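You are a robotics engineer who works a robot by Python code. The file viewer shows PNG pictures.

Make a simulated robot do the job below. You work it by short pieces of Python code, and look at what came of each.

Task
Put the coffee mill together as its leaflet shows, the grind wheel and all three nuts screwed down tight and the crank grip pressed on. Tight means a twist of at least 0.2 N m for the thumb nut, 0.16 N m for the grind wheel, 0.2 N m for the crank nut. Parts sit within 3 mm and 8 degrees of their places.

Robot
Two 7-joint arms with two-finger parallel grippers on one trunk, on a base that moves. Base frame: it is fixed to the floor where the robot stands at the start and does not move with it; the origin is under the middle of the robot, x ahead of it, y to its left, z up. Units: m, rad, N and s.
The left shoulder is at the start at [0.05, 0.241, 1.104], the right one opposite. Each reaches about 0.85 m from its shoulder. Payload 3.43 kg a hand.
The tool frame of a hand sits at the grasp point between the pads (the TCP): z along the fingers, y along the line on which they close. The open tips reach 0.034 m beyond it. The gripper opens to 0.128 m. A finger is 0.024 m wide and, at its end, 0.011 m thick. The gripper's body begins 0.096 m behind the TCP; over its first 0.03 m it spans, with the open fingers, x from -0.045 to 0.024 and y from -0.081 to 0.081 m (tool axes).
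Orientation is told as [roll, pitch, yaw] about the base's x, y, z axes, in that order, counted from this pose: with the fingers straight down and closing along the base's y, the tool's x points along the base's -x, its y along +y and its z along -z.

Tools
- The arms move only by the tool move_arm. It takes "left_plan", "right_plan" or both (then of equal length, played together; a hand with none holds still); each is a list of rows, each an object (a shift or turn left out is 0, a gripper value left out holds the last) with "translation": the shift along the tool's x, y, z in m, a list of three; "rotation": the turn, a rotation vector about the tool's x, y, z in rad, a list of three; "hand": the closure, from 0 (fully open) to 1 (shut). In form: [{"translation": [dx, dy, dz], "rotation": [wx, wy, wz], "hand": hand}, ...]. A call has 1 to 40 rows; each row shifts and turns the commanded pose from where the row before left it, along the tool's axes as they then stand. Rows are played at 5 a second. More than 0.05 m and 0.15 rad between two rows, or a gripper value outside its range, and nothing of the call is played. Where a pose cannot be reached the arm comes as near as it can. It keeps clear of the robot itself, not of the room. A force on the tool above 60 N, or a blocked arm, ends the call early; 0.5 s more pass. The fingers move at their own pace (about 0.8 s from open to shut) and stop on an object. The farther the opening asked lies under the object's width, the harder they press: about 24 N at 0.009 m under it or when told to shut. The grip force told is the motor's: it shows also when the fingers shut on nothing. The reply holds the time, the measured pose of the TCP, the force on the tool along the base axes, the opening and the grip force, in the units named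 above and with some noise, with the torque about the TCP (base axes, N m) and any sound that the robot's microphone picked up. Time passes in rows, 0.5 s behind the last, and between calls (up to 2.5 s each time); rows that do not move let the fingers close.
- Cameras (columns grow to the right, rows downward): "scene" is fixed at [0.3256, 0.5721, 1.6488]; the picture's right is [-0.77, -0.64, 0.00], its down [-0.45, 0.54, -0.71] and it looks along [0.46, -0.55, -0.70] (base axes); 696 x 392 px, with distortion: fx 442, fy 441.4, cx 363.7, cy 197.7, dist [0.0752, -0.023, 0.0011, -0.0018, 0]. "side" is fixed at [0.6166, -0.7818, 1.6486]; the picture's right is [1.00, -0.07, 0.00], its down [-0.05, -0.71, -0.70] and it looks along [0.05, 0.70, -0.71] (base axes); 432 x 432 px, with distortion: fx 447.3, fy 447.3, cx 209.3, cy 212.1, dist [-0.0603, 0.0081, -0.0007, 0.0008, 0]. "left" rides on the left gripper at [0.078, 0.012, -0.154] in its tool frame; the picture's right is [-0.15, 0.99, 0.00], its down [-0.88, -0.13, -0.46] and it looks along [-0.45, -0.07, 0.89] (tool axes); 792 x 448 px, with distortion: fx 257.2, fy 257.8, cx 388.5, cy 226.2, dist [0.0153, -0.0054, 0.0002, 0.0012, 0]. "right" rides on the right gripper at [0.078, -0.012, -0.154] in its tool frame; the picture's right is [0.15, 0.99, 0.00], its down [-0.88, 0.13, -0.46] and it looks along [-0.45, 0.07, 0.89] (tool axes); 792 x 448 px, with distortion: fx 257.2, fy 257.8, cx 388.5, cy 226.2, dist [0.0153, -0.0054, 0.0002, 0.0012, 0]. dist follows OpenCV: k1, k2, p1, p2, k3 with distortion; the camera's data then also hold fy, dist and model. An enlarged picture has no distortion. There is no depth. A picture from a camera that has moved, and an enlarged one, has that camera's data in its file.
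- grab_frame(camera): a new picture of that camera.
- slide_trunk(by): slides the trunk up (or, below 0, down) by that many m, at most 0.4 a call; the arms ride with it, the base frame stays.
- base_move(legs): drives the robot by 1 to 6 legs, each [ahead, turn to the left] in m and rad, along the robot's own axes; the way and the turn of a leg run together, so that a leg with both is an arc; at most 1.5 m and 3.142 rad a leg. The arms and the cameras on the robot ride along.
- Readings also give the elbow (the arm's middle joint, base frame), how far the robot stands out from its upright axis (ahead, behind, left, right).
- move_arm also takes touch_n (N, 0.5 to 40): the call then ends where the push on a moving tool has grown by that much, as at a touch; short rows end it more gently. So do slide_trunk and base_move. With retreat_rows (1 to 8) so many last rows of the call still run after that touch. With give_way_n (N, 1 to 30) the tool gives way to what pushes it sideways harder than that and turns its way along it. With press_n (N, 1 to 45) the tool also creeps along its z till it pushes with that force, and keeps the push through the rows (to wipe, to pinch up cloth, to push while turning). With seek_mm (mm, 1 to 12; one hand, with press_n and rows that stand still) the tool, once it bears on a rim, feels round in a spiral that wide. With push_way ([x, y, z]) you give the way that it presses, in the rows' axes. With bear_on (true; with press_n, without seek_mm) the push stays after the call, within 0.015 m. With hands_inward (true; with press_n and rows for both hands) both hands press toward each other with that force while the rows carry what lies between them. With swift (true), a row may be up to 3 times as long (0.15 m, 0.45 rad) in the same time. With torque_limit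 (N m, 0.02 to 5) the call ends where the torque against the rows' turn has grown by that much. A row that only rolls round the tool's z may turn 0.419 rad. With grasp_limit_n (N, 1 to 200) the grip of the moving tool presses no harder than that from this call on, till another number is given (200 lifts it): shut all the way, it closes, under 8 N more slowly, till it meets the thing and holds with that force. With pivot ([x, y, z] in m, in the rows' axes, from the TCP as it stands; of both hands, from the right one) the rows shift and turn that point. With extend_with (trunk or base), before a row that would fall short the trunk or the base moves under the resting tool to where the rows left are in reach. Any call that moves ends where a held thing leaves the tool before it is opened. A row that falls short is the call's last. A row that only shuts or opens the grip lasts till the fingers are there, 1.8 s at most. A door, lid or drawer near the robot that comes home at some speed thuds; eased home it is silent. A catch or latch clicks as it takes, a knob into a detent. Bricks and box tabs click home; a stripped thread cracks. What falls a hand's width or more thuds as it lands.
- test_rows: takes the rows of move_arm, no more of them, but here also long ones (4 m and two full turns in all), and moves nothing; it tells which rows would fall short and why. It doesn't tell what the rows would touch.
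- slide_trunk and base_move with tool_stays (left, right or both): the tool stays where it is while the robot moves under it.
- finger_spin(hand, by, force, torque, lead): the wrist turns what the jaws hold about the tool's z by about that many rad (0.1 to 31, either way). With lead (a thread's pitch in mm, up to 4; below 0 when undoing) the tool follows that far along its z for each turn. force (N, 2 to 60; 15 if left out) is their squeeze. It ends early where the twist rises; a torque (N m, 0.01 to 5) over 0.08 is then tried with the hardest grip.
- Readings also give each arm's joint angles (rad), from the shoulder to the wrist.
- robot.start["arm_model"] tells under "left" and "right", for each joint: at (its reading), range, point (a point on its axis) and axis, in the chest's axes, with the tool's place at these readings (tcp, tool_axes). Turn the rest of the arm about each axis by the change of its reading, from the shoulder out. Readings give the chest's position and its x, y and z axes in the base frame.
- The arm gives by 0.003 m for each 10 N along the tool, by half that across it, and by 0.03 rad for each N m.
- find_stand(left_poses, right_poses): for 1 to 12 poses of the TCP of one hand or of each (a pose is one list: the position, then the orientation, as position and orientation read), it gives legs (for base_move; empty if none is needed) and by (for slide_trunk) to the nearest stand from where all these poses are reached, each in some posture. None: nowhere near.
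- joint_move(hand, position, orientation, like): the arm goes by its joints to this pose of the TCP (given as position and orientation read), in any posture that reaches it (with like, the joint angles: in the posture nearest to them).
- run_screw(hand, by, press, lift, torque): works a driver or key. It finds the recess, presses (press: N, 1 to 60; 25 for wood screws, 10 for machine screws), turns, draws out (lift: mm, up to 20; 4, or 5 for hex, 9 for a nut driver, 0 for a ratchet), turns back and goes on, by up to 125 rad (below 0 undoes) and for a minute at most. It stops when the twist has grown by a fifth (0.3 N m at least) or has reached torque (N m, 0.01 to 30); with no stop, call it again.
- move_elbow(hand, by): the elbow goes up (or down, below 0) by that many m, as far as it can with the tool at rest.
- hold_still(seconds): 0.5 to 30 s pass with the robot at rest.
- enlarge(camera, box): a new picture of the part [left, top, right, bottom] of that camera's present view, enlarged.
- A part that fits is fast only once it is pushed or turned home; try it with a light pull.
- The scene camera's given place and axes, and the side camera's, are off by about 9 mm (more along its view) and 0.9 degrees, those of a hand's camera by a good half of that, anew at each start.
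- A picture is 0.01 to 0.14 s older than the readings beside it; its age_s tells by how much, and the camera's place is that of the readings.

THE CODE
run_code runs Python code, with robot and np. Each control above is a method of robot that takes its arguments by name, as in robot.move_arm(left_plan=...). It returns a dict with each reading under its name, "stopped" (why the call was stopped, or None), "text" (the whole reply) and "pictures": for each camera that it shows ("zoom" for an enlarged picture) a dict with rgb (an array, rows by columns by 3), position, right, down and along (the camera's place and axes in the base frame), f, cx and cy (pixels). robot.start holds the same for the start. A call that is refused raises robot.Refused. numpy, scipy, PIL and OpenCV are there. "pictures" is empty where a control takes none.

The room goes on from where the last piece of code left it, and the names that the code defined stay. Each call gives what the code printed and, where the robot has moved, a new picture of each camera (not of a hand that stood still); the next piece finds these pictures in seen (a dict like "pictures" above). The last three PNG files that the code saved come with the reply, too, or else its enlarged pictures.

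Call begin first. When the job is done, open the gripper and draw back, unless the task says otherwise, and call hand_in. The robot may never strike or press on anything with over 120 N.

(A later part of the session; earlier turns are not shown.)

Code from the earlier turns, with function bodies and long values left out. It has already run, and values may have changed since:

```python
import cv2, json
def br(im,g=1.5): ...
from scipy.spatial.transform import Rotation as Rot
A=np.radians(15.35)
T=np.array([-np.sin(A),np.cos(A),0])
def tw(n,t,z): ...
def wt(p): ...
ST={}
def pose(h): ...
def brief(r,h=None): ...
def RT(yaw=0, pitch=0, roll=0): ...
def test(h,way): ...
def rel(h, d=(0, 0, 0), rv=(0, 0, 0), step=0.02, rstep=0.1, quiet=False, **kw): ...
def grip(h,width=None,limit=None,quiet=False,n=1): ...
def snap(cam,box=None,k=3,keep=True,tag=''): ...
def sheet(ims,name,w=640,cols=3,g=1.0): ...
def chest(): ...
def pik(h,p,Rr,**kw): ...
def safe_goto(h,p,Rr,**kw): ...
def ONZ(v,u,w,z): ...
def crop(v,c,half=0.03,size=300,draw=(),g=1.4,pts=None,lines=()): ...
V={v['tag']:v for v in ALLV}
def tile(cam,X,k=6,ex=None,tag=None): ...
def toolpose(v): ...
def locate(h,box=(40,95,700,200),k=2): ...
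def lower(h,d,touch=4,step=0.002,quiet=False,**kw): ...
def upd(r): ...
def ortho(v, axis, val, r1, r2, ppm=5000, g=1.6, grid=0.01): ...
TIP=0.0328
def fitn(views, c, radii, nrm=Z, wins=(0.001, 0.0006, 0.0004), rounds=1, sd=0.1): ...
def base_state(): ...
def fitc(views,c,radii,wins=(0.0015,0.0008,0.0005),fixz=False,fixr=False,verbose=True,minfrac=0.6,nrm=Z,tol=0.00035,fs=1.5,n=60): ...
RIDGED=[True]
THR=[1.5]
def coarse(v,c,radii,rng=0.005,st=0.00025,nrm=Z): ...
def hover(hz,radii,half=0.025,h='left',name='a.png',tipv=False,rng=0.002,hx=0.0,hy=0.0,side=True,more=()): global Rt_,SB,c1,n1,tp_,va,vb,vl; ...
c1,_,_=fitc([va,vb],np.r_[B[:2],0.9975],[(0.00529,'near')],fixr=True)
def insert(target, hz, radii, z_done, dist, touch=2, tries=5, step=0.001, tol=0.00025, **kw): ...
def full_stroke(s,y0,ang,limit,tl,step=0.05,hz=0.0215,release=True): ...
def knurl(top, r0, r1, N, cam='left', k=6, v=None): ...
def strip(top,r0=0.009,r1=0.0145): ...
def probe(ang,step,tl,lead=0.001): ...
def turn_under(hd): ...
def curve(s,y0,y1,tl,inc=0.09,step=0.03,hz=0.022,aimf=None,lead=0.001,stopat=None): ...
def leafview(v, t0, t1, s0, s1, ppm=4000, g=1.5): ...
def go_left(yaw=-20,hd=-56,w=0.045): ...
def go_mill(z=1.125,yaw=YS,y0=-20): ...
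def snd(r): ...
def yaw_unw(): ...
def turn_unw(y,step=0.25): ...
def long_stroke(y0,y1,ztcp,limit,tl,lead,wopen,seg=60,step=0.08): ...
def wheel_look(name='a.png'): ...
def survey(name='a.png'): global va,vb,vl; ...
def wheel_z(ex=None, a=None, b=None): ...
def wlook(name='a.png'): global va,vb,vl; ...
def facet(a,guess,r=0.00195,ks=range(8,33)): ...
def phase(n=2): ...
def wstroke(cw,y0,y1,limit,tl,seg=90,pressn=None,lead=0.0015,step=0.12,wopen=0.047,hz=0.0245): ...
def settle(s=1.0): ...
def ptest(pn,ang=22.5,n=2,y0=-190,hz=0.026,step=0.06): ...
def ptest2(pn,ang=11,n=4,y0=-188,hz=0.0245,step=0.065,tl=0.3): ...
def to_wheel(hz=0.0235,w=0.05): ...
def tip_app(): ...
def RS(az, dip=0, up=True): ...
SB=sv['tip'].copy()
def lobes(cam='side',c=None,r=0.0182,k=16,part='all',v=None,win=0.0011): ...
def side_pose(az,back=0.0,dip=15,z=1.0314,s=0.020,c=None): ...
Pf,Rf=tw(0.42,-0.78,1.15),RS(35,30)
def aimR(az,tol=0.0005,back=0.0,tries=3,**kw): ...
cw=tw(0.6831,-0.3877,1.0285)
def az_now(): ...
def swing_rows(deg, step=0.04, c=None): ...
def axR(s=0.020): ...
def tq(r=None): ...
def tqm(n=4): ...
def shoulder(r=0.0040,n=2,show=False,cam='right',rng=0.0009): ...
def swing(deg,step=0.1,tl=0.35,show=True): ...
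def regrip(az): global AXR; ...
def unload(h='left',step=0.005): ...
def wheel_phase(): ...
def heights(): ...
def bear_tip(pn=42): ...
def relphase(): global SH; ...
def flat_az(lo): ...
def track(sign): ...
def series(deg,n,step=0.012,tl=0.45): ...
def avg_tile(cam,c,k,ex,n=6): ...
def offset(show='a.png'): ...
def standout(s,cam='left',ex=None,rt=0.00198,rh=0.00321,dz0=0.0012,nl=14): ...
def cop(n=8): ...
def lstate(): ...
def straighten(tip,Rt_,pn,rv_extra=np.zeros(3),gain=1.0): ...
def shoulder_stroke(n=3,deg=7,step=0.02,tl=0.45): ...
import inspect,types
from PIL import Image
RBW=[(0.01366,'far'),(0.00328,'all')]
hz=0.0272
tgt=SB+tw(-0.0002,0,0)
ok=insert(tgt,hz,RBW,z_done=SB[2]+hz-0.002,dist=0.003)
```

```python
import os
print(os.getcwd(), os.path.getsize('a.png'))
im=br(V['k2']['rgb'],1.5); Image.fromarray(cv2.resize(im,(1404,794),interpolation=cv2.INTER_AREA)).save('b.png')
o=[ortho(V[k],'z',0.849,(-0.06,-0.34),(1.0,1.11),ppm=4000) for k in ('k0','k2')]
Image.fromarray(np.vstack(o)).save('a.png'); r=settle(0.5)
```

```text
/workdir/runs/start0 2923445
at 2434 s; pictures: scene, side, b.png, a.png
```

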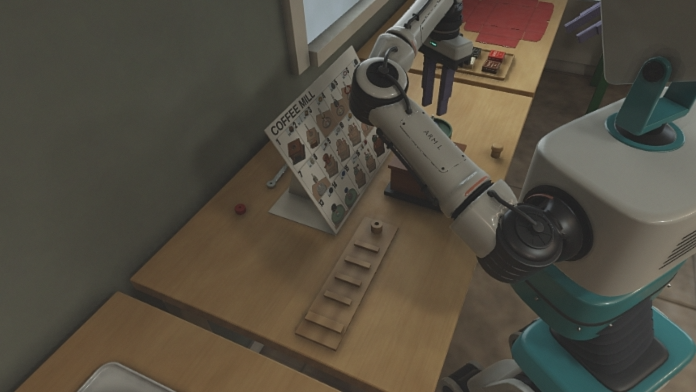

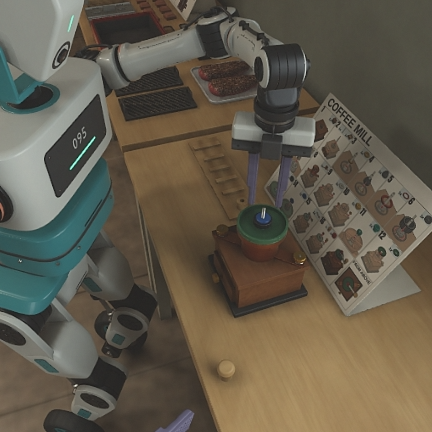

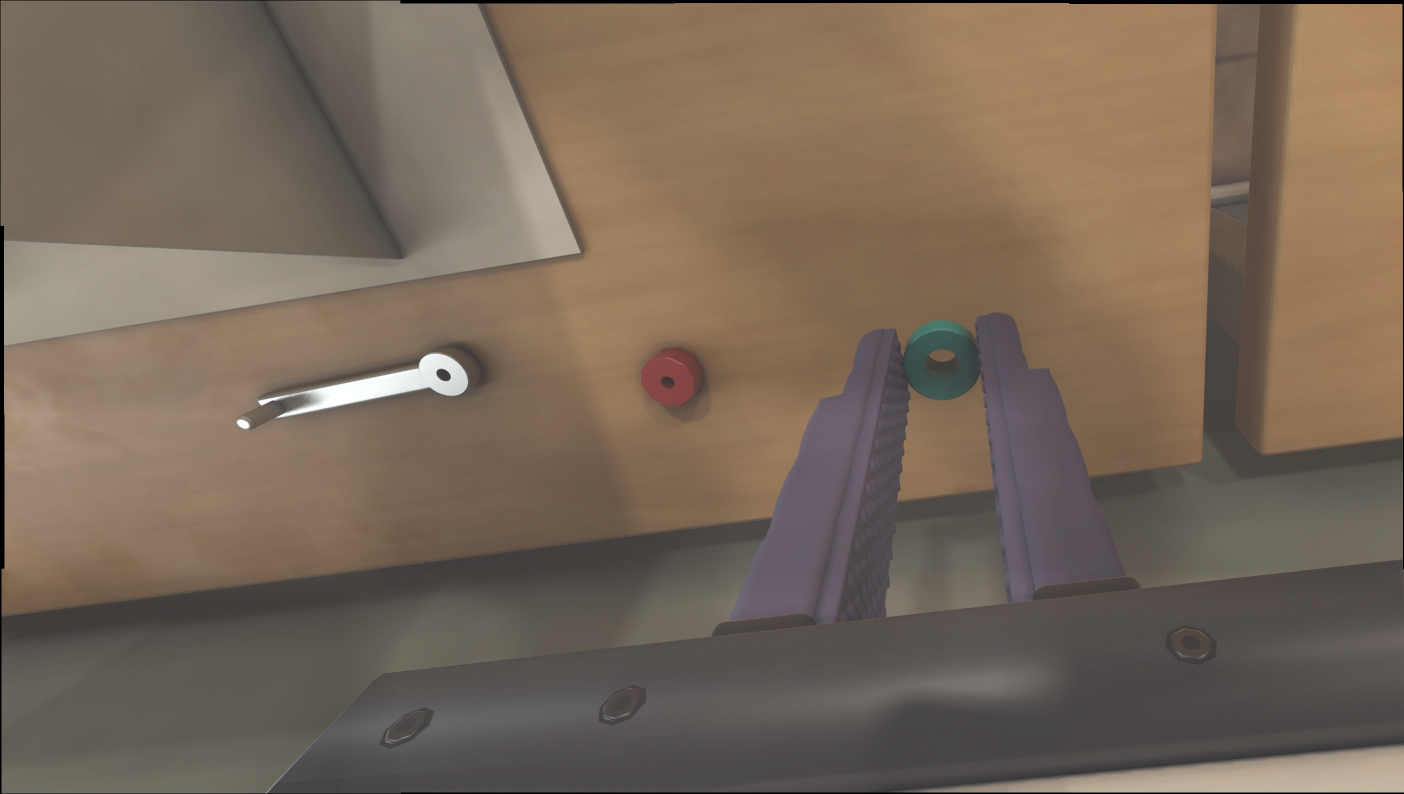

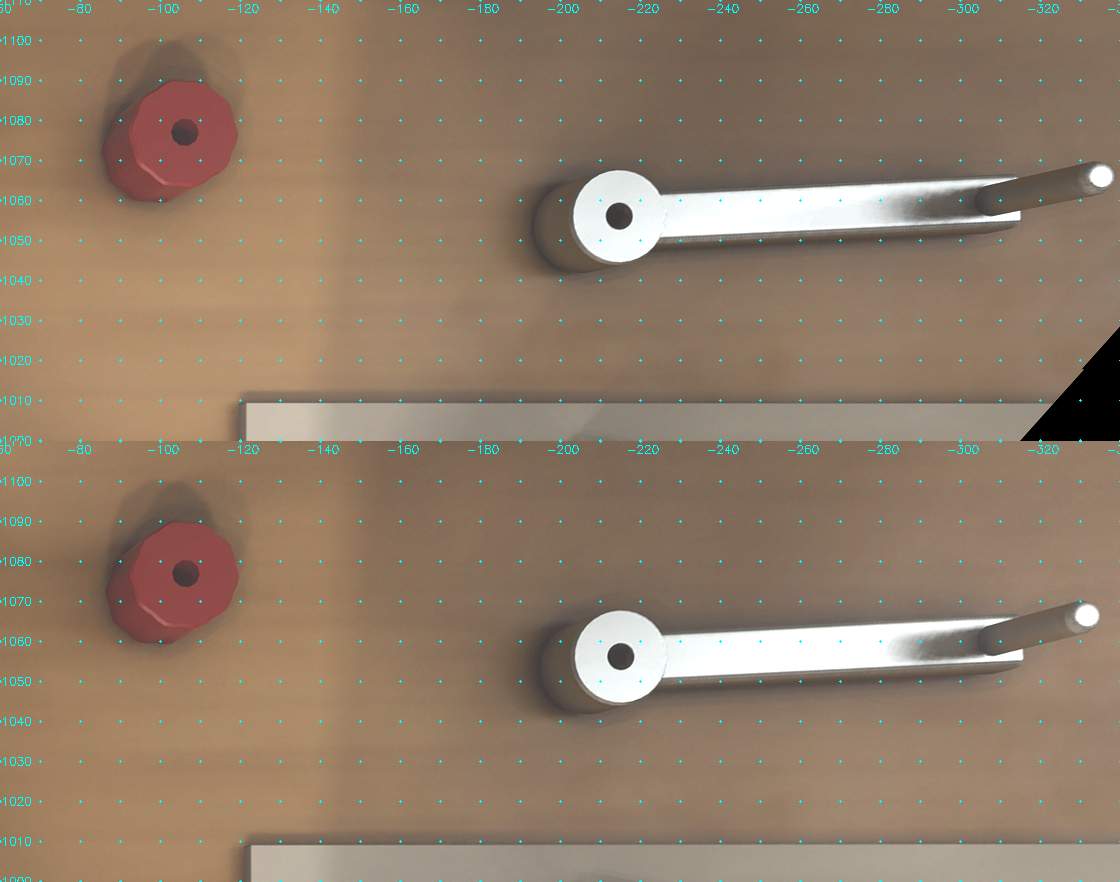

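```python
v=V['k2']
p0=ONZ(v,402*2,258*2,0.844) if len(inspect.signature(ONZ).parameters)==4 else ONZ(v,(804,516),0.844)
print('strut foot',wt(p0))
def on_t(v,u,w,t):
    q=ONZ(v,u,w,0.844) if len(inspect.signature(ONZ).parameters)==4 else ONZ(v,(u,w),0.844); p=np.array(v['position']); d=q-p; s=(t-p@T)/(d@T); return p+s*d
print('strut back edge',wt(on_t(v,0,480,wt(p0)[1])),'front',wt(on_t(v,526,0,wt(p0)[1])))
vs=[V[k] for k in ('k0','k1','k2')]
RIDGED[0]=False; THR[0]=2.5
ch,rh,_=fitc(vs,tw(1.0535,-0.210,0.853),[(0.011,'all'),(0.0033,'all')],wins=(0.002,0.001,0.0006))
cn,rn,_=fitc(vs,tw(1.0725,-0.1005,0.857),[(0.0033,'all')],wins=(0.002,0.001,0.0006))
cp,rp,_=fitc(vs,tw(1.0595,-0.307,0.868),[(0.0025,'all')],wins=(0.002,0.001,0.0006))
sheet([crop(V['k0'],ch,0.02,450,draw=[(ch,rh[0]),(ch,rh[1])]),crop(V['k0'],cn,0.02,450,draw=[(cn,rn[0])]),crop(V['k0'],cp,0.02,450,draw=[(cp,rp[0])])],'a.png',w=450); r=settle(0.5)
```

```text
strut foot [ 0.9997 -0.2085  0.844 ]
strut back edge [ 0.9643 -0.2085  0.9657] front [ 0.8977 -0.2085  0.8432]
[ 1.0569 -0.2173  0.8465] r [11.5744  3.39  ] good 4 / 6 [0.9  1.   0.22 0.17 0.95 1.  ]
[ 1.0785 -0.1084  0.8452] r [3.3933] good 2 / 3 [1.   0.22 1.  ]
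[ 1.0609 -0.3109  0.8647] r [2.5418] good 2 / 3 [0.95 0.17 0.77]
at 2435 s; pictures: scene, side, a.png
```

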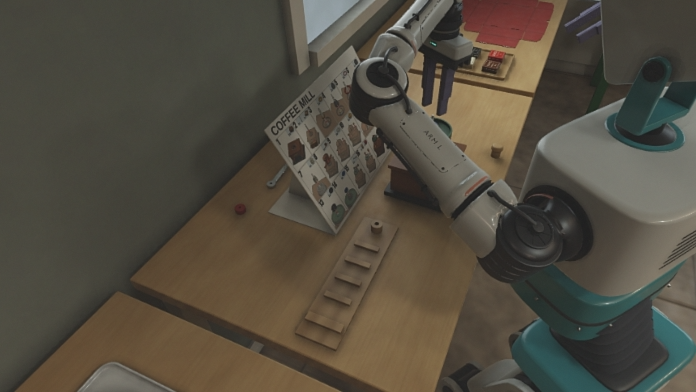

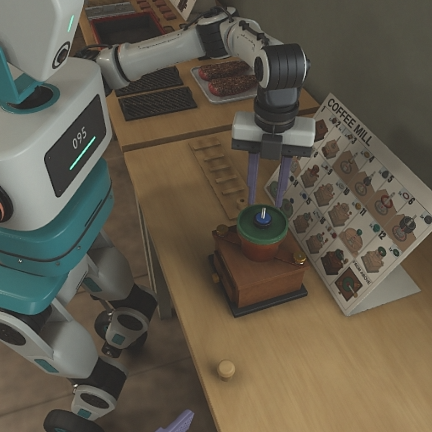

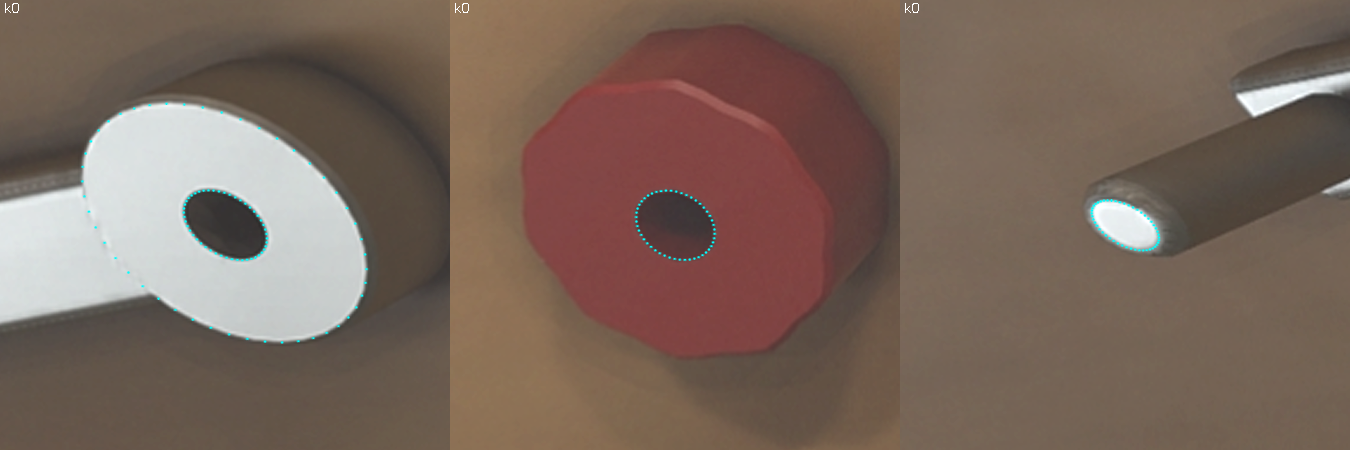

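```python
print(base_state())
def chest_at(n,t,hd,z):
    return (tw(n,t,z),Rot.from_euler('z',np.radians(hd)+A).as_matrix())
cp_,cR_=chest(); print(wt(cp_), np.degrees(np.arctan2(cR_[1,0],cR_[0,0])-A))
def lean_pose(g,az=-88,dip=45,up=True):
    Rr=RS(az,dip,up); return g-Rr[:,2]*TIP,Rr
for hd,zc in ((-56,1.164),(-56,1.10),(-62,1.164),(-50,1.12)):
    for dip in (45,40):
        P_,Rr=lean_pose(tw(1.057,-0.2475,0.851),dip=dip); print(hd,zc,dip); pik('left',P_,Rr,ch=chest_at(0.259,-0.141,hd,zc),nrand=6)
```

```text
(np.float64(0.2594551220287495), np.float64(-0.14090823131757313), np.float64(-34.25760723931718))
[ 0.2615 -0.1419  1.1657] -34.594889284535626
-56 1.164 45
  m0.64 [ 0.75  1.27 -0.82  0.81  2.22 -1.11  1.78] elbow [0.77 0.05 1.1 ] wrist [ 1.05 -0.06  1.04]
  m0.55 [ 0.53  0.94  0.23  0.81 -1.79  1.46 -1.28] elbow [0.76 0.01 1.02] wrist [ 1.05 -0.06  1.04]
-56 1.164 40
  m0.66 [ 0.57  1.23 -0.54  0.77  2.2  -1.15  1.72] elbow [0.77 0.05 1.08] wrist [ 1.05 -0.04  1.02]
  m0.55 [ 0.5   0.92  0.32  0.77 -1.75  1.46 -1.35] elbow [0.75 0.01 1.01] wrist [ 1.05 -0.04  1.02]
-56 1.1 45
  m0.67 [ 0.58  1.21 -0.21  0.9  -1.35  1.34 -1.16] elbow [0.77 0.05 1.02] wrist [ 1.05 -0.06  1.04]
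  m0.62 [ 1.01  1.38 -1.05  0.9   2.25 -1.15  1.89] elbow [0.78 0.06 1.07] wrist [ 1.05 -0.06  1.04]
  m0.52 [ 0.57  1.07  0.11  0.9  -1.65  1.48 -1.15] elbow [0.77 0.03 0.99] wrist [ 1.05 -0.06  1.04]
-56 1.1 40
  m0.80 [ 1.47  1.41 -1.76  0.89 -0.5   1.06 -1.45] elbow [0.78 0.06 1.09] wrist [ 1.05 -0.04  1.02]
  m0.53 [ 0.5   1.04  0.21  0.89 -1.61  1.47 -1.21] elbow [0.76 0.03 0.98] wrist [ 1.05 -0.04  1.02]
  m0.53 [ 0.82  1.38 -0.86  0.89  2.34 -1.14  1.8 ] elbow [0.77 0.07 1.06] wrist [ 1.05 -0.04  1.02]
-62 1.164 45
  m0.56 [ 0.22  1.03  0.46  0.88 -1.68  1.45 -1.27] elbow [0.76 0.01 1.02] wrist [ 1.05 -0.06  1.04]
  m0.32 [ 0.43  1.47 -0.75  0.88  2.54 -1.03  1.67] elbow [0.78 0.04 1.13] wrist [ 1.05 -0.06  1.04]
-62 1.164 40
  m0.59 [ 0.02  1.31 -0.05  0.85  2.28 -1.13  1.69] elbow [0.77 0.05 1.08] wrist [ 1.05 -0.04  1.02]
  m0.56 [ 0.21  0.99  0.54  0.85 -1.65  1.45 -1.34] elbow [0.75 0.01 1.01] wrist [ 1.05 -0.04  1.02]
-50 1.12 45
  m0.73 [ 1.06  1.14 -0.95  0.76  2.06 -1.21  1.89] elbow [0.77 0.05 1.06] wrist [ 1.05 -0.06  1.04]
  m0.73 [ 1.5   1.17 -1.82  0.76 -0.57  1.07 -1.4 ] elbow [0.78 0.05 1.11] wrist [ 1.05 -0.06  1.04]
  m0.63 [ 0.85  1.   -0.33  0.76 -1.53  1.38 -1.21] elbow [0.76 0.03 1.02] wrist [ 1.05 -0.06  1.04]
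  m0.50 [ 0.82  0.88  0.01  0.76 -1.83  1.5  -1.22] elbow [0.76 0.01 1.  ] wrist [ 1.05 -0.06  1.04]
-50 1.12 40
  m0.72 [ 0.95  1.14 -0.81  0.75  2.11 -1.2   1.81] elbow [0.77 0.06 1.05] wrist [ 1.05 -0.04  1.02]
  m0.71 [ 1.45  1.19 -1.81  0.75 -0.42  1.06 -1.5 ] elbow [0.78 0.06 1.1 ] wrist [ 1.05 -0.04  1.02]
  m0.64 [ 0.78  0.99 -0.22  0.75 -1.49  1.37 -1.27] elbow [0.76 0.04 1.01] wrist [ 1.05 -0.04  1.02]
  m0.52 [ 0.77  0.87  0.1   0.75 -1.79  1.49 -1.28] elbow [0.76 0.01 0.99] wrist [ 1.05 -0.04  1.02]
at 2435 s; pictures: none, as the robot has not moved
```

```python
Pn=tw(0.42,-0.66,1.16)
safe_goto('right',Pn,Rf)
safe_goto('left',tw(0.95,0.10,0.99),RT(-20),via=[(tw(0.72,-0.26,1.125),RT(-85)),(tw(0.78,-0.10,1.10),RT(-50)),(tw(0.85,0.06,1.03),RT(-35))],hand=1-0.03/0.128)
def turn_both(hd):
    r=upd(robot.base_move(legs=[[0.0,float(np.radians(hd-base_state()[2]))]],tool_stays='both')); print('base',np.round(base_state(),3),r['stopped'],r['stands out']); brief(r,'left'); brief(r,'right'); return r
turn_both(-56); print(wt(np.array(ST['left_elbow'])),wt(np.array(ST['right_elbow'])))
Pl,Rl=lean_pose(tw(1.0,-0.02,0.92),dip=43)
print(test('left',[(tw(0.95,0.06,0.99),RT(35)),(tw(0.97,0.03,0.97),RT(88)),(Pl,Rl),lean_pose(tw(1.05,-0.12,0.91),dip=43),lean_pose(tw(1.057,-0.2475,0.89),dip=43),lean_pose(tw(1.057,-0.2475,0.85),dip=43)])['text'])
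```

```text
right ntz [ 0.4208 -0.6598  1.159 ] ori [   0.    60.  -145.2] F [-0.1, -0.5, -0.4] w 0.0484 g 0.1 q [ 1.23  1.56 -0.87  1.71 -0.64  1.35 -0.98]
  >> right joints allow a turn about the tool's z of: [3.84, -1.92]
left ntz [0.9528 0.0993 0.9856] ori [ -0.2   0.2 -20.2] F [0.5, 0.6, 0.6] w 0.03 g 0.0 q [ 1.86  1.33 -1.76  1.22  1.61 -1.68  0.13]
  >> left joints allow a turn about the tool's z of: [3.142, -2.793]
!! off by [ 0.0028 -0.0007 -0.0044]
base [  0.259  -0.143 -56.316] None [0.587, 0.28, 0.777, 0.527]
left ntz [0.9512 0.0988 0.9877] ori [ -0.3  -0.1 -20.5] F [0.8, 0.4, 0.0] w 0.03 g 0.1 q [ 2.    1.97 -1.59  1.41  1.34 -1.92  0.03]
right ntz [ 0.4211 -0.6602  1.1585] ori [  -0.2   60.  -145.2] F [0.7, 0.2, 0.3] w 0.0484 g 0.0 q [ 1.42  0.82 -0.96  1.35 -0.88  1.48 -0.96]
[0.6835 0.1887 1.1248] [ 0.0298 -0.6226  1.1481]
every row is in reach
at 2448 s; pictures: scene, right, left, side
```

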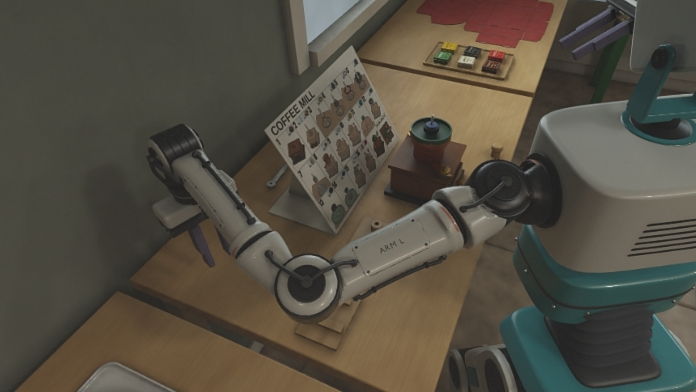

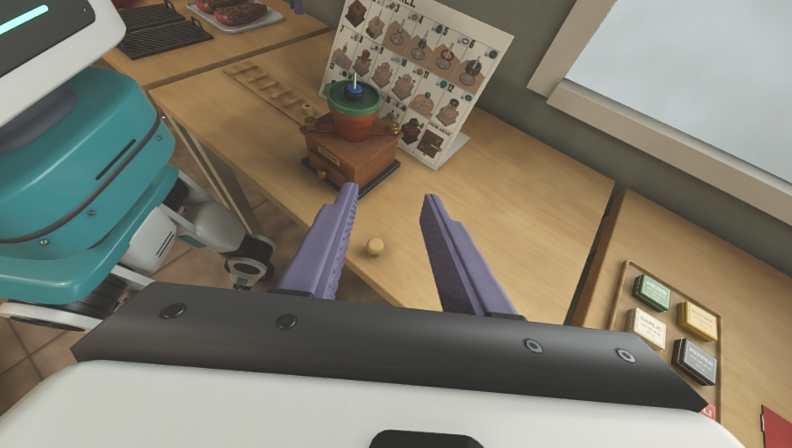

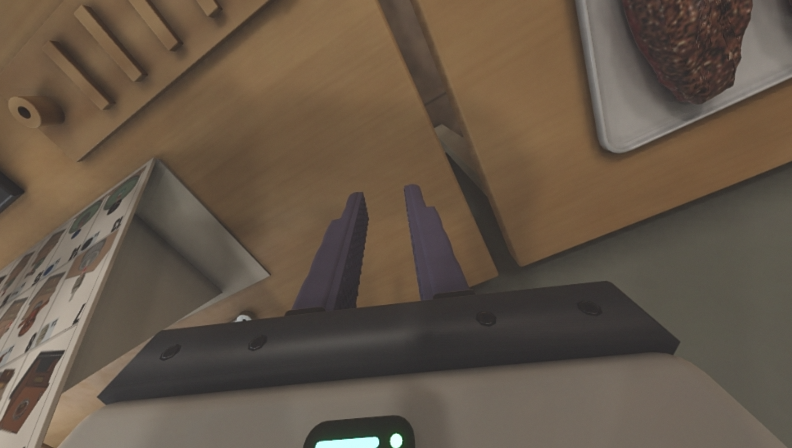

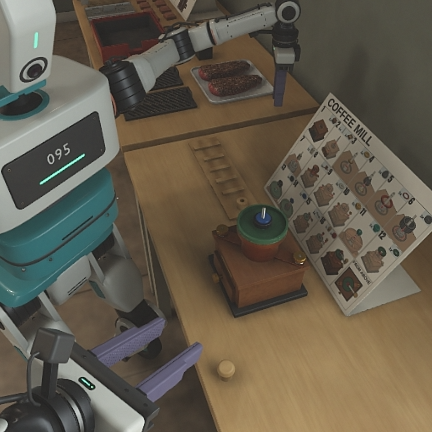

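```python
Pl,Rl=lean_pose(tw(1.03,-0.06,0.92),dip=43)
safe_goto('left',Pl,Rl,via=[(tw(0.96,0.09,0.99),RT(35)),(tw(0.97,0.08,0.98),RT(88))]); settle(0.8)
print(wt(np.array(ST['left_elbow'])),ST['chest position'])
V['k3']=snap('left',box=[200,0,600,240],k=3,tag='k3')
Image.fromarray(cv2.resize(br(V['k3']['rgb'],1.5),None,fx=0.8,fy=0.8,interpolation=cv2.INTER_AREA)).save('a.png')
```

```text
left ntz [ 1.03   -0.0373  0.9412] ori [ 0.1 47.  92.1] F [0.2, 0.9, -0.8] w 0.03 g 0.1 q [ 2.01  1.76 -2.12  0.86  2.42 -1.37  1.56]
  >> left joints allow a turn about the tool's z of: [4.712, -1.396]
[0.7267 0.1469 1.1444] [0.2862, -0.0694, 1.1721]
at 2456 s; pictures: scene, left, side, a.png
```

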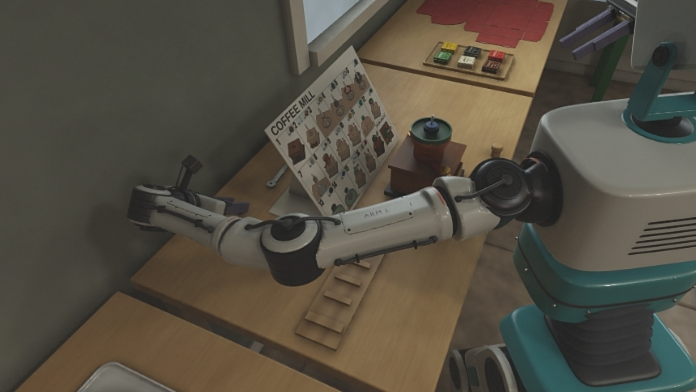

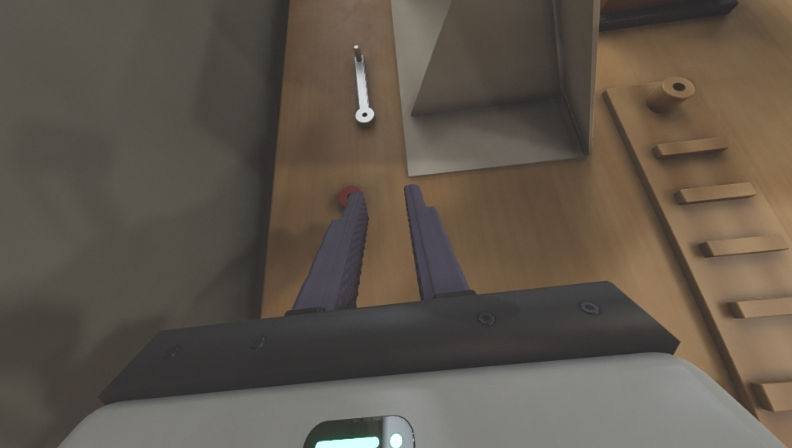

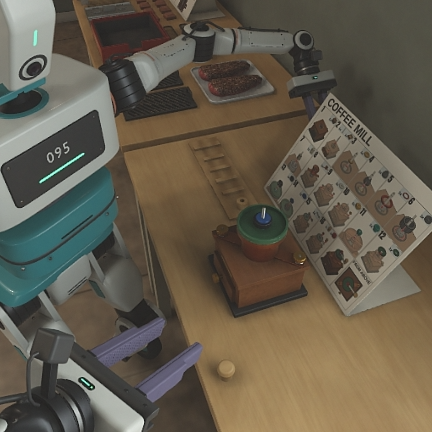

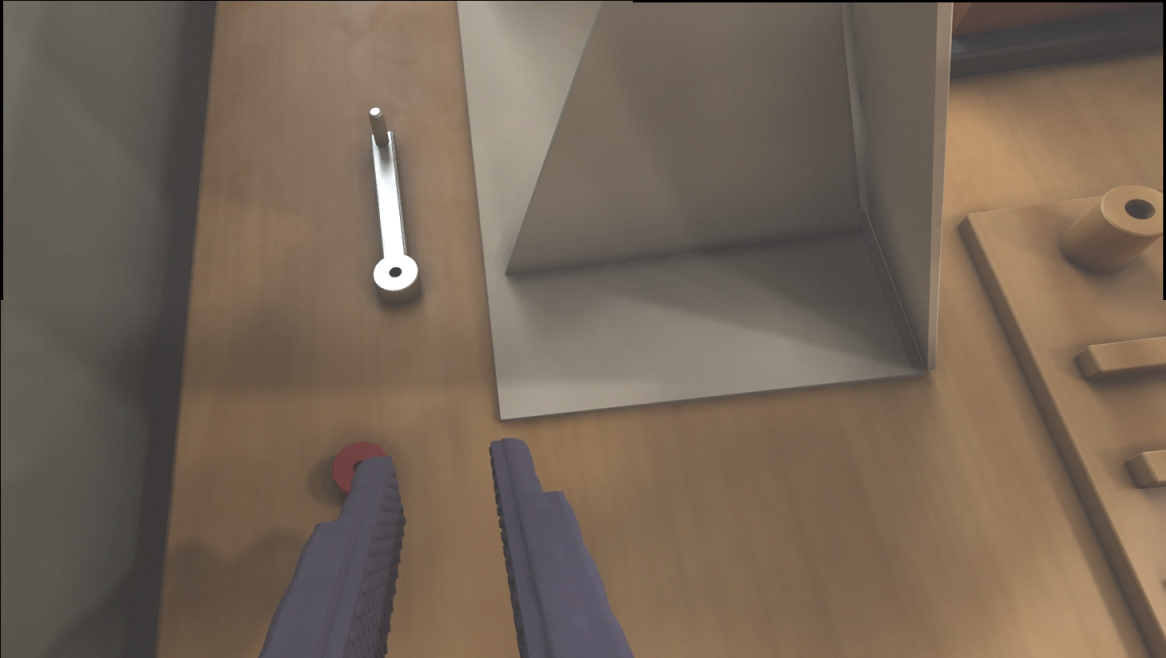

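```python
def clear_leaf():
    el=wt(np.array(ST['left_elbow'])); p,Rc=pose('left'); wr=wt(p-Rc[:,2]*0.236); cam=wt(p+Rc@[0.085,0.012,-0.154])
    s=np.linspace(0,1,40)[:,None]; E=np.vstack([np.array([0.817,-0.127,0.841])*(1-s)+np.array([0.967,-0.127,1.106])*s,np.array([0.967,-0.127,1.106])*(1-s)+np.array([0.967,-0.548,1.106])*s])
    d=lambda P_: np.linalg.norm(P_[:,None]-E[None],axis=2).min()
    print('elbow',el,'wrist',wr,'| axis to leaflet: forearm %.3f hand %.3f camera %.3f'%(d(el*(1-s)+wr*s),d(wr*(1-s)+wt(p)*s),d(cam[None])))
clear_leaf()
Pl,Rl=lean_pose(tw(1.052,-0.16,0.90),dip=43); r=safe_goto('left',Pl,Rl,step=0.015,touch_n=6); settle(0.8); clear_leaf()
V['k4']=snap('left',box=[300,20,500,220],k=5,tag='k4')
vs=[V['k3'],V['k4']]
HUB=[(0.0113,'all'),(0.0033,'all')]
for v in vs:
    c0=coarse(v,tw(1.0555,-0.2125,0.851),HUB,0.008); c_,r_,_=fitc([v],c0,HUB,wins=(0.001,0.0006),fixz=True)
ch,rh,_=fitc(vs,c_,HUB,wins=(0.002,0.001,0.0006))
Image.fromarray(np.vstack([ortho(v,'z',ch[2],(-0.17,-0.35),(1.025,1.09),ppm=6000) for v in vs])).save('a.png')
```

```text
elbow [0.7267 0.1469 1.1444] wrist [1.024  0.1353 1.1021] | axis to leaflet: forearm 0.264 hand 0.163 camera 0.152
left ntz [ 1.0509 -0.1354  0.923 ] ori [ 0.2 47.  92.1] F [0.4, 1.0, 1.0] w 0.03 g 0.0 q [ 1.9   1.54 -2.29  0.87  2.71 -1.15  1.56]
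  >> left joints allow a turn about the tool's z of: [4.538, -1.396]
elbow [0.7615 0.0958 1.1627] wrist [1.0451 0.0373 1.0837] | axis to leaflet: forearm 0.177 hand 0.143 camera 0.086
[ 1.0557 -0.2146  0.851 ] r [11.4239  3.2456] good 2 / 2 [0.88 1.  ]
[ 1.0544 -0.2138  0.851 ] r [11.4036  3.3527] good 2 / 2 [1. 1.]
[ 1.0541 -0.2118  0.8545] r [11.2333  3.3003] good 2 / 4 [0.17 0.25 1.   1.  ]
at 2461 s; pictures: scene, left, side, a.png
```

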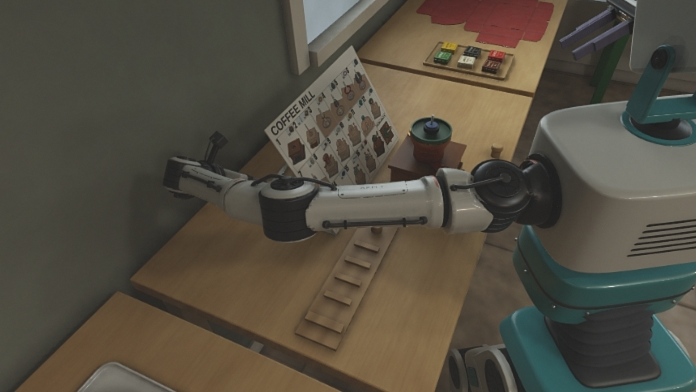

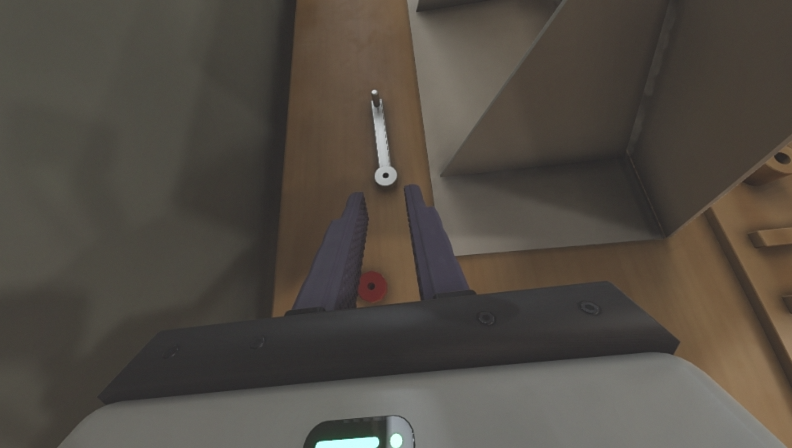

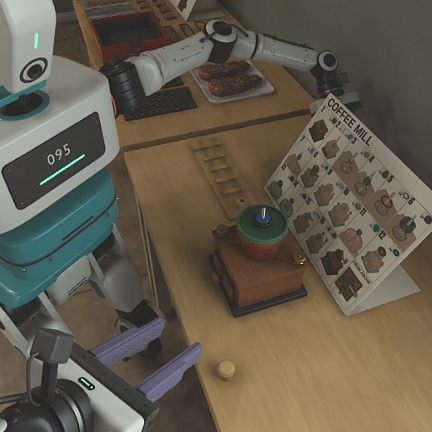

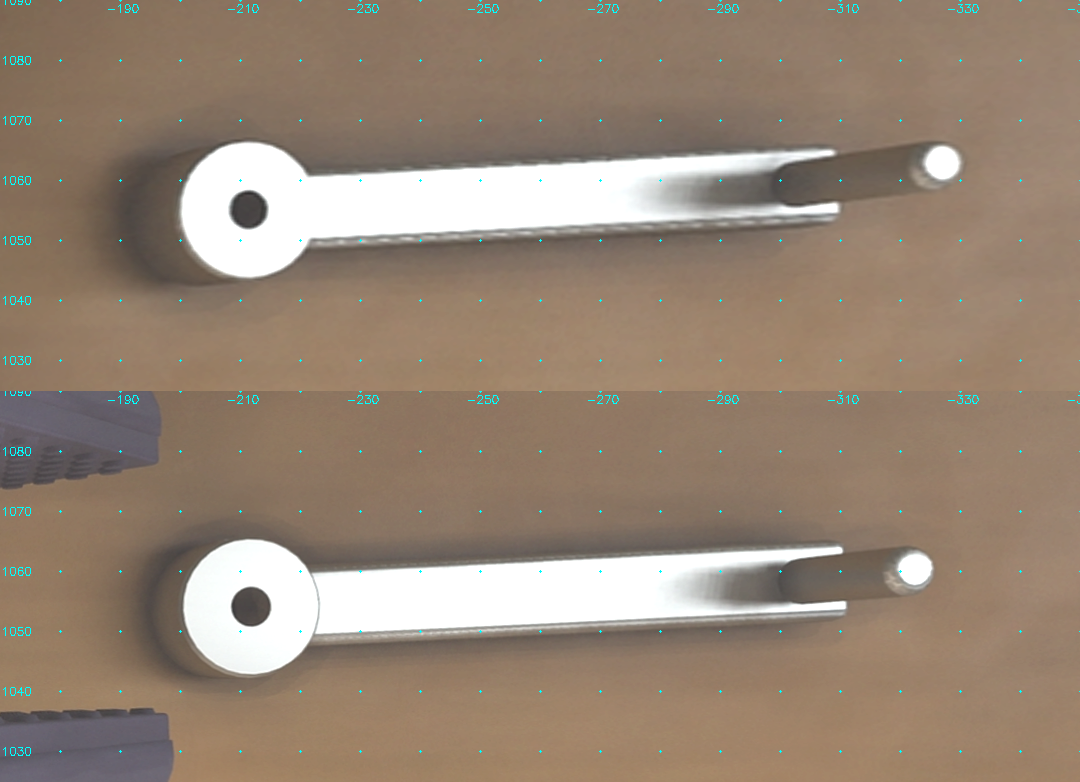

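```python
Pl,Rl=lean_pose(tw(1.0562,-0.259,0.872),az=-87.6,dip=43); r=safe_goto('left',Pl,Rl,step=0.01,touch_n=5); settle(0.8); clear_leaf()
v=V['k5']=snap('left',box=[320,100,460,280],k=6,tag='k5')
c0=coarse(v,ch,HUB,0.005); c5,r_,_=fitc([v],c0,[(rh[0],'all'),(rh[1],'all')],wins=(0.001,0.0006),fixr=True,minfrac=0.3)
tp_,Rt_=toolpose(v); print('tips',wt(tp_+Rt_[:,2]*TIP),'hub in tool',np.round(Rt_.T@(c5-tp_)*1000,1))
Image.fromarray(np.vstack([ortho(v,'z',c5[2],(-0.17,-0.35),(1.015,1.10),ppm=6000)])).save('a.png')
```

```text
left ntz [ 1.0553 -0.2344  0.8945] ori [-0.5 46.9 91.9] F [0.0, -0.5, -0.6] w 0.03 g 0.0 q [ 1.51  1.36 -1.93  0.87  2.72 -0.99  1.65]
  >> left joints allow a turn about the tool's z of: [4.712, -1.396]
elbow [0.7838 0.0455 1.1464] wrist [ 1.0474 -0.0622  1.0555] | axis to leaflet: forearm 0.095 hand 0.114 camera 0.086
[ 1.0542 -0.2129  0.8537] r [11.2333  3.3003] good 2 / 2 [0.75 1.  ]
tips [ 1.0571 -0.2591  0.8721] hub in tool [-45.1   1.2  11.6]
at 2467 s; pictures: scene, left, side, a.png
```

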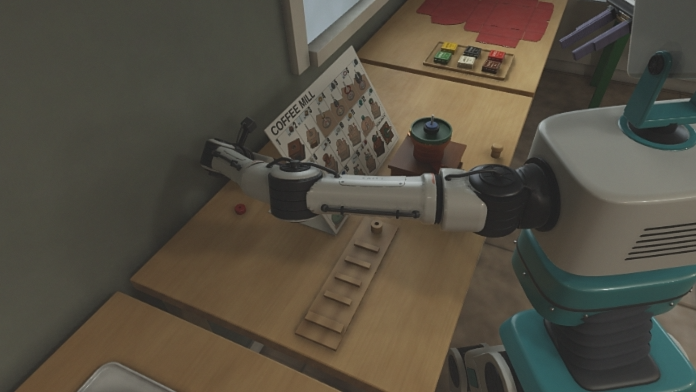

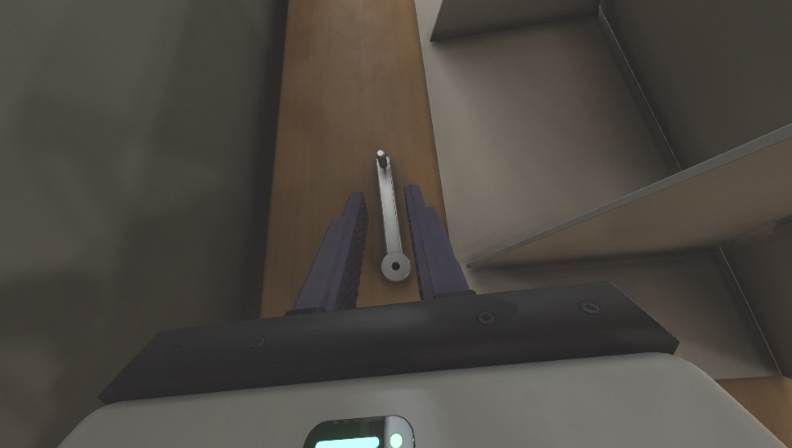

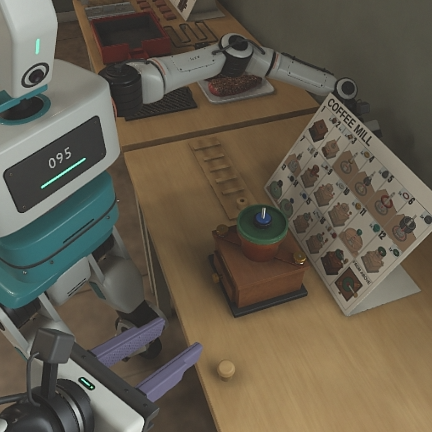

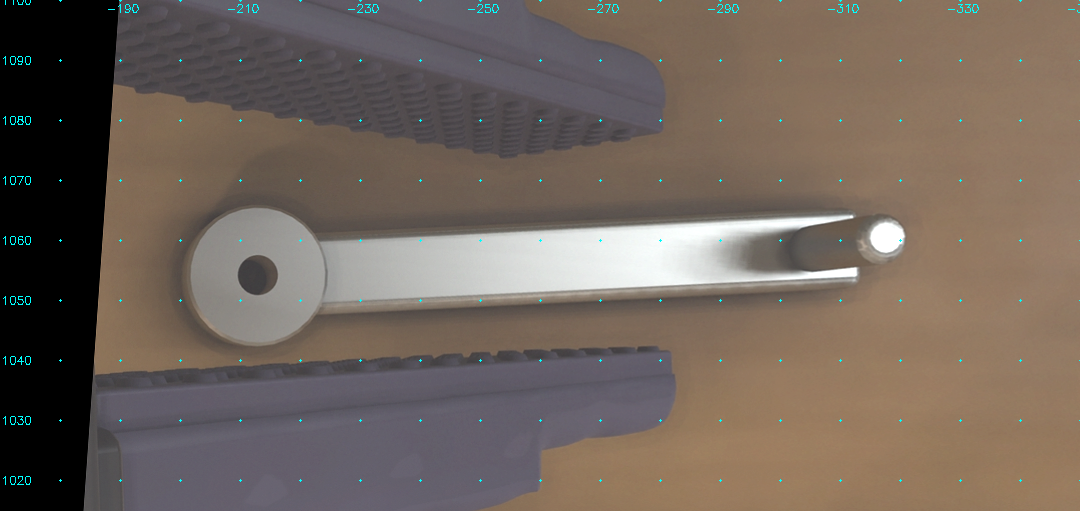

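```python
rel('left',(-0.001,0,-0.010),step=0.004,touch_n=3,quiet=True)
r=lower('left',0.014,touch=2.5,step=0.0015); p,Rc=pose('left'); print('tips',wt(p+Rc[:,2]*TIP))
if r['stopped']: rel('left',(0,0,0.0012),quiet=True)
settle(0.5); grip('left',None,limit=40,n=3); clear_leaf()
```

```text
left ntz [ 1.0546 -0.2368  0.8717] ori [-0.3 46.9 91.9] F [0.3, -0.3, 0.8] w 0.03 g 0.1 q [ 1.41  1.36 -1.82  0.87  2.7  -0.98  1.65]
STOPPED: stopped in row 10 (left hand): the force on the tool changed by as much as was asked; the commanded pose now lies on the row's line, as far along as the tool got
  >> left joints allow a turn about the tool's z of: [4.712, -1.396] | stopped in row 10 (left hand): the force on the tool changed by as much as was asked; the commanded pose now lies on the row's line, as far along as the tool got
   went down 13.1 of 14.0 mm
tips [ 1.0556 -0.2608  0.8493]
left ntz [ 1.0549 -0.2361  0.8739] ori [-0.5 46.9 92.3] F [-0.24, -0.09, 0.02] w 0.0128 g 24.0 q [ 1.41  1.36 -1.82  0.88  2.69 -0.97  1.66]
  >> left joints allow a turn about the tool's z of: [4.712, -1.396]
elbow [0.7836 0.0501 1.1246] wrist [ 1.0463 -0.0639  1.0351] | axis to leaflet: forearm 0.098 hand 0.121 camera 0.097
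at 2474 s; pictures: scene, left, side
```

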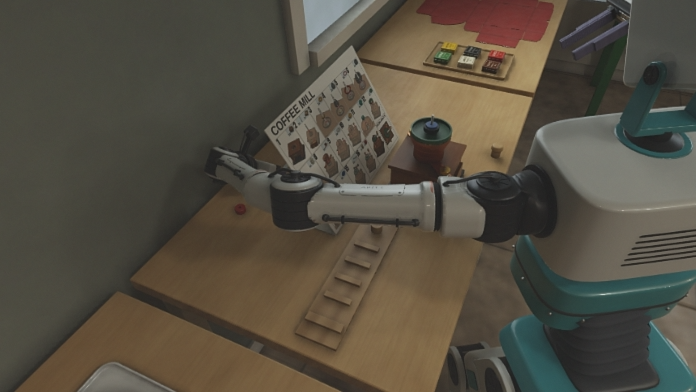

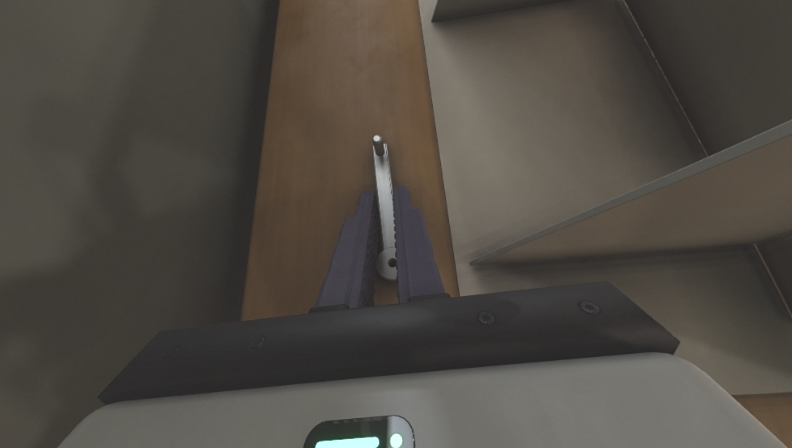

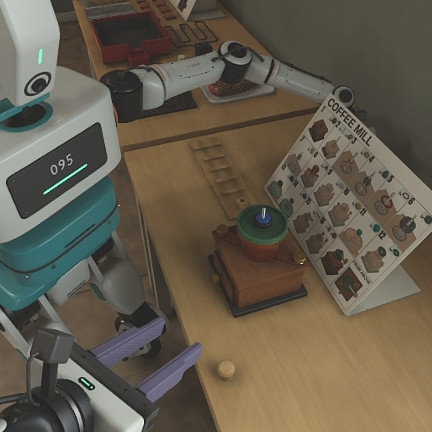

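```python
r=rel('left',(0,0,0.008),step=0.002,quiet=True); settle(1.0); brief(ST,'left'); a1=tile('left',tw(1.057,-0.27,0.86),3)
r=rel('left',(0,0,0.022),step=0.004,quiet=True); settle(1.0); brief(ST,'left'); clear_leaf(); a2=tile('left',tw(1.057,-0.27,0.882),3)
Image.fromarray(np.hstack([br(a1['rgb'],1.5),br(a2['rgb'],1.5)])).save('a.png')
```

```text
left ntz [ 1.0539 -0.2363  0.8816] ori [-0.4 46.9 92.3] F [-0.22, -0.07, -0.27] w 0.0128 g 24.4 q [ 1.44  1.37 -1.82  0.9   2.66 -0.98  1.69]
left ntz [ 1.0539 -0.2358  0.9017] ori [-0.4 46.9 92.3] F [0.16, -0.28, -0.44] w 0.0128 g 23.7 q [ 1.49  1.4  -1.8   0.93  2.58 -1.    1.76]
elbow [0.7804 0.0563 1.135 ] wrist [ 1.0453 -0.0638  1.063 ] | axis to leaflet: forearm 0.094 hand 0.108 camera 0.081
at 2479 s; pictures: scene, left, side, a.png
```

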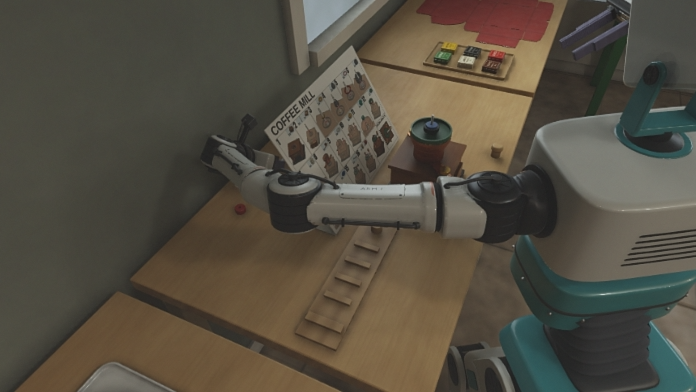

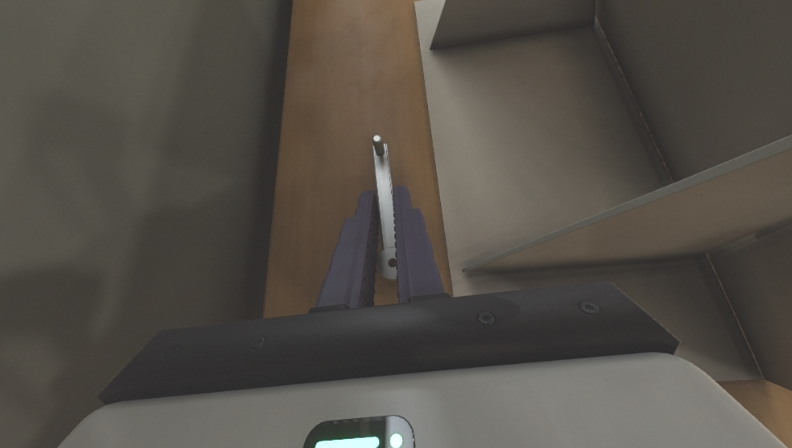

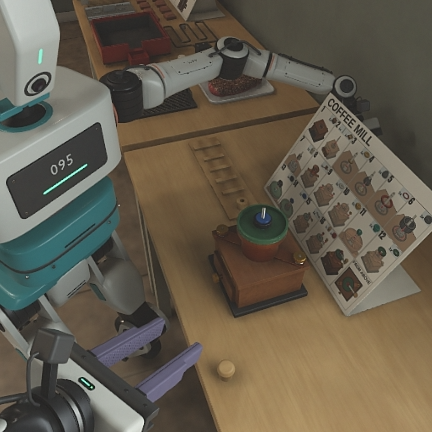

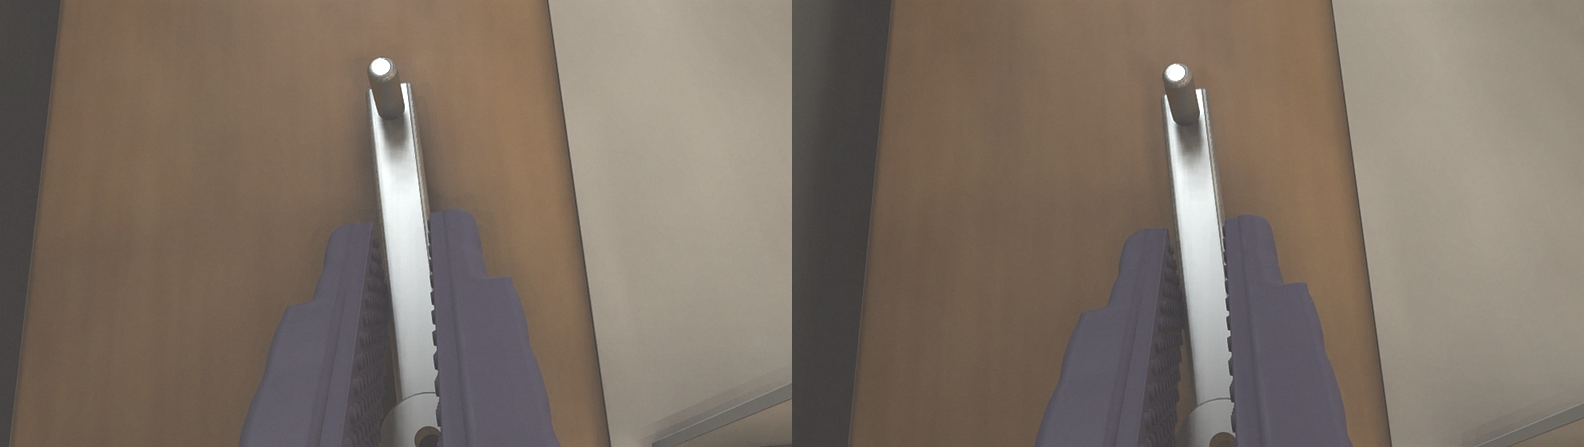

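```python
p,Rc=pose('left')
r=safe_goto('left',tw(1.04,0.0,0.908),Rc,via=[(tw(1.052,-0.17,0.906),Rc)],step=0.015,touch_n=6); clear_leaf()
if not r['stopped']:
    r=safe_goto('left',tw(0.90,0.055,0.90),RS(-90,43),via=[(tw(1.0,0.05,0.908),Rc)],step=0.02); clear_leaf(); settle(0.6)
```

```text
left ntz [ 1.0422 -0.0001  0.9093] ori [-0.5 46.9 92.3] F [0.2, 0.3, 0.0] w 0.0128 g 23.8 q [ 1.35  1.64 -1.85  0.62  2.82 -1.43  1.34]
  >> left joints allow a turn about the tool's z of: [4.363, -1.571]
elbow [0.7446 0.1258 1.1407] wrist [1.0333 0.1721 1.0705] | axis to leaflet: forearm 0.283 hand 0.206 camera 0.193
left ntz [0.9003 0.0567 0.9001] ori [ 0.5 47.  89.9] F [-0.2, -0.3, -0.4] w 0.0128 g 23.5 q [ 1.3   2.17 -1.82  1.32  2.73 -1.26  1.29]
  >> left joints allow a turn about the tool's z of: [4.712, -1.745]
elbow [0.6226 0.222  1.1782] wrist [0.9025 0.2294 1.0609] | axis to leaflet: forearm 0.358 hand 0.189 camera 0.243
at 2494 s; pictures: scene, left, side
```

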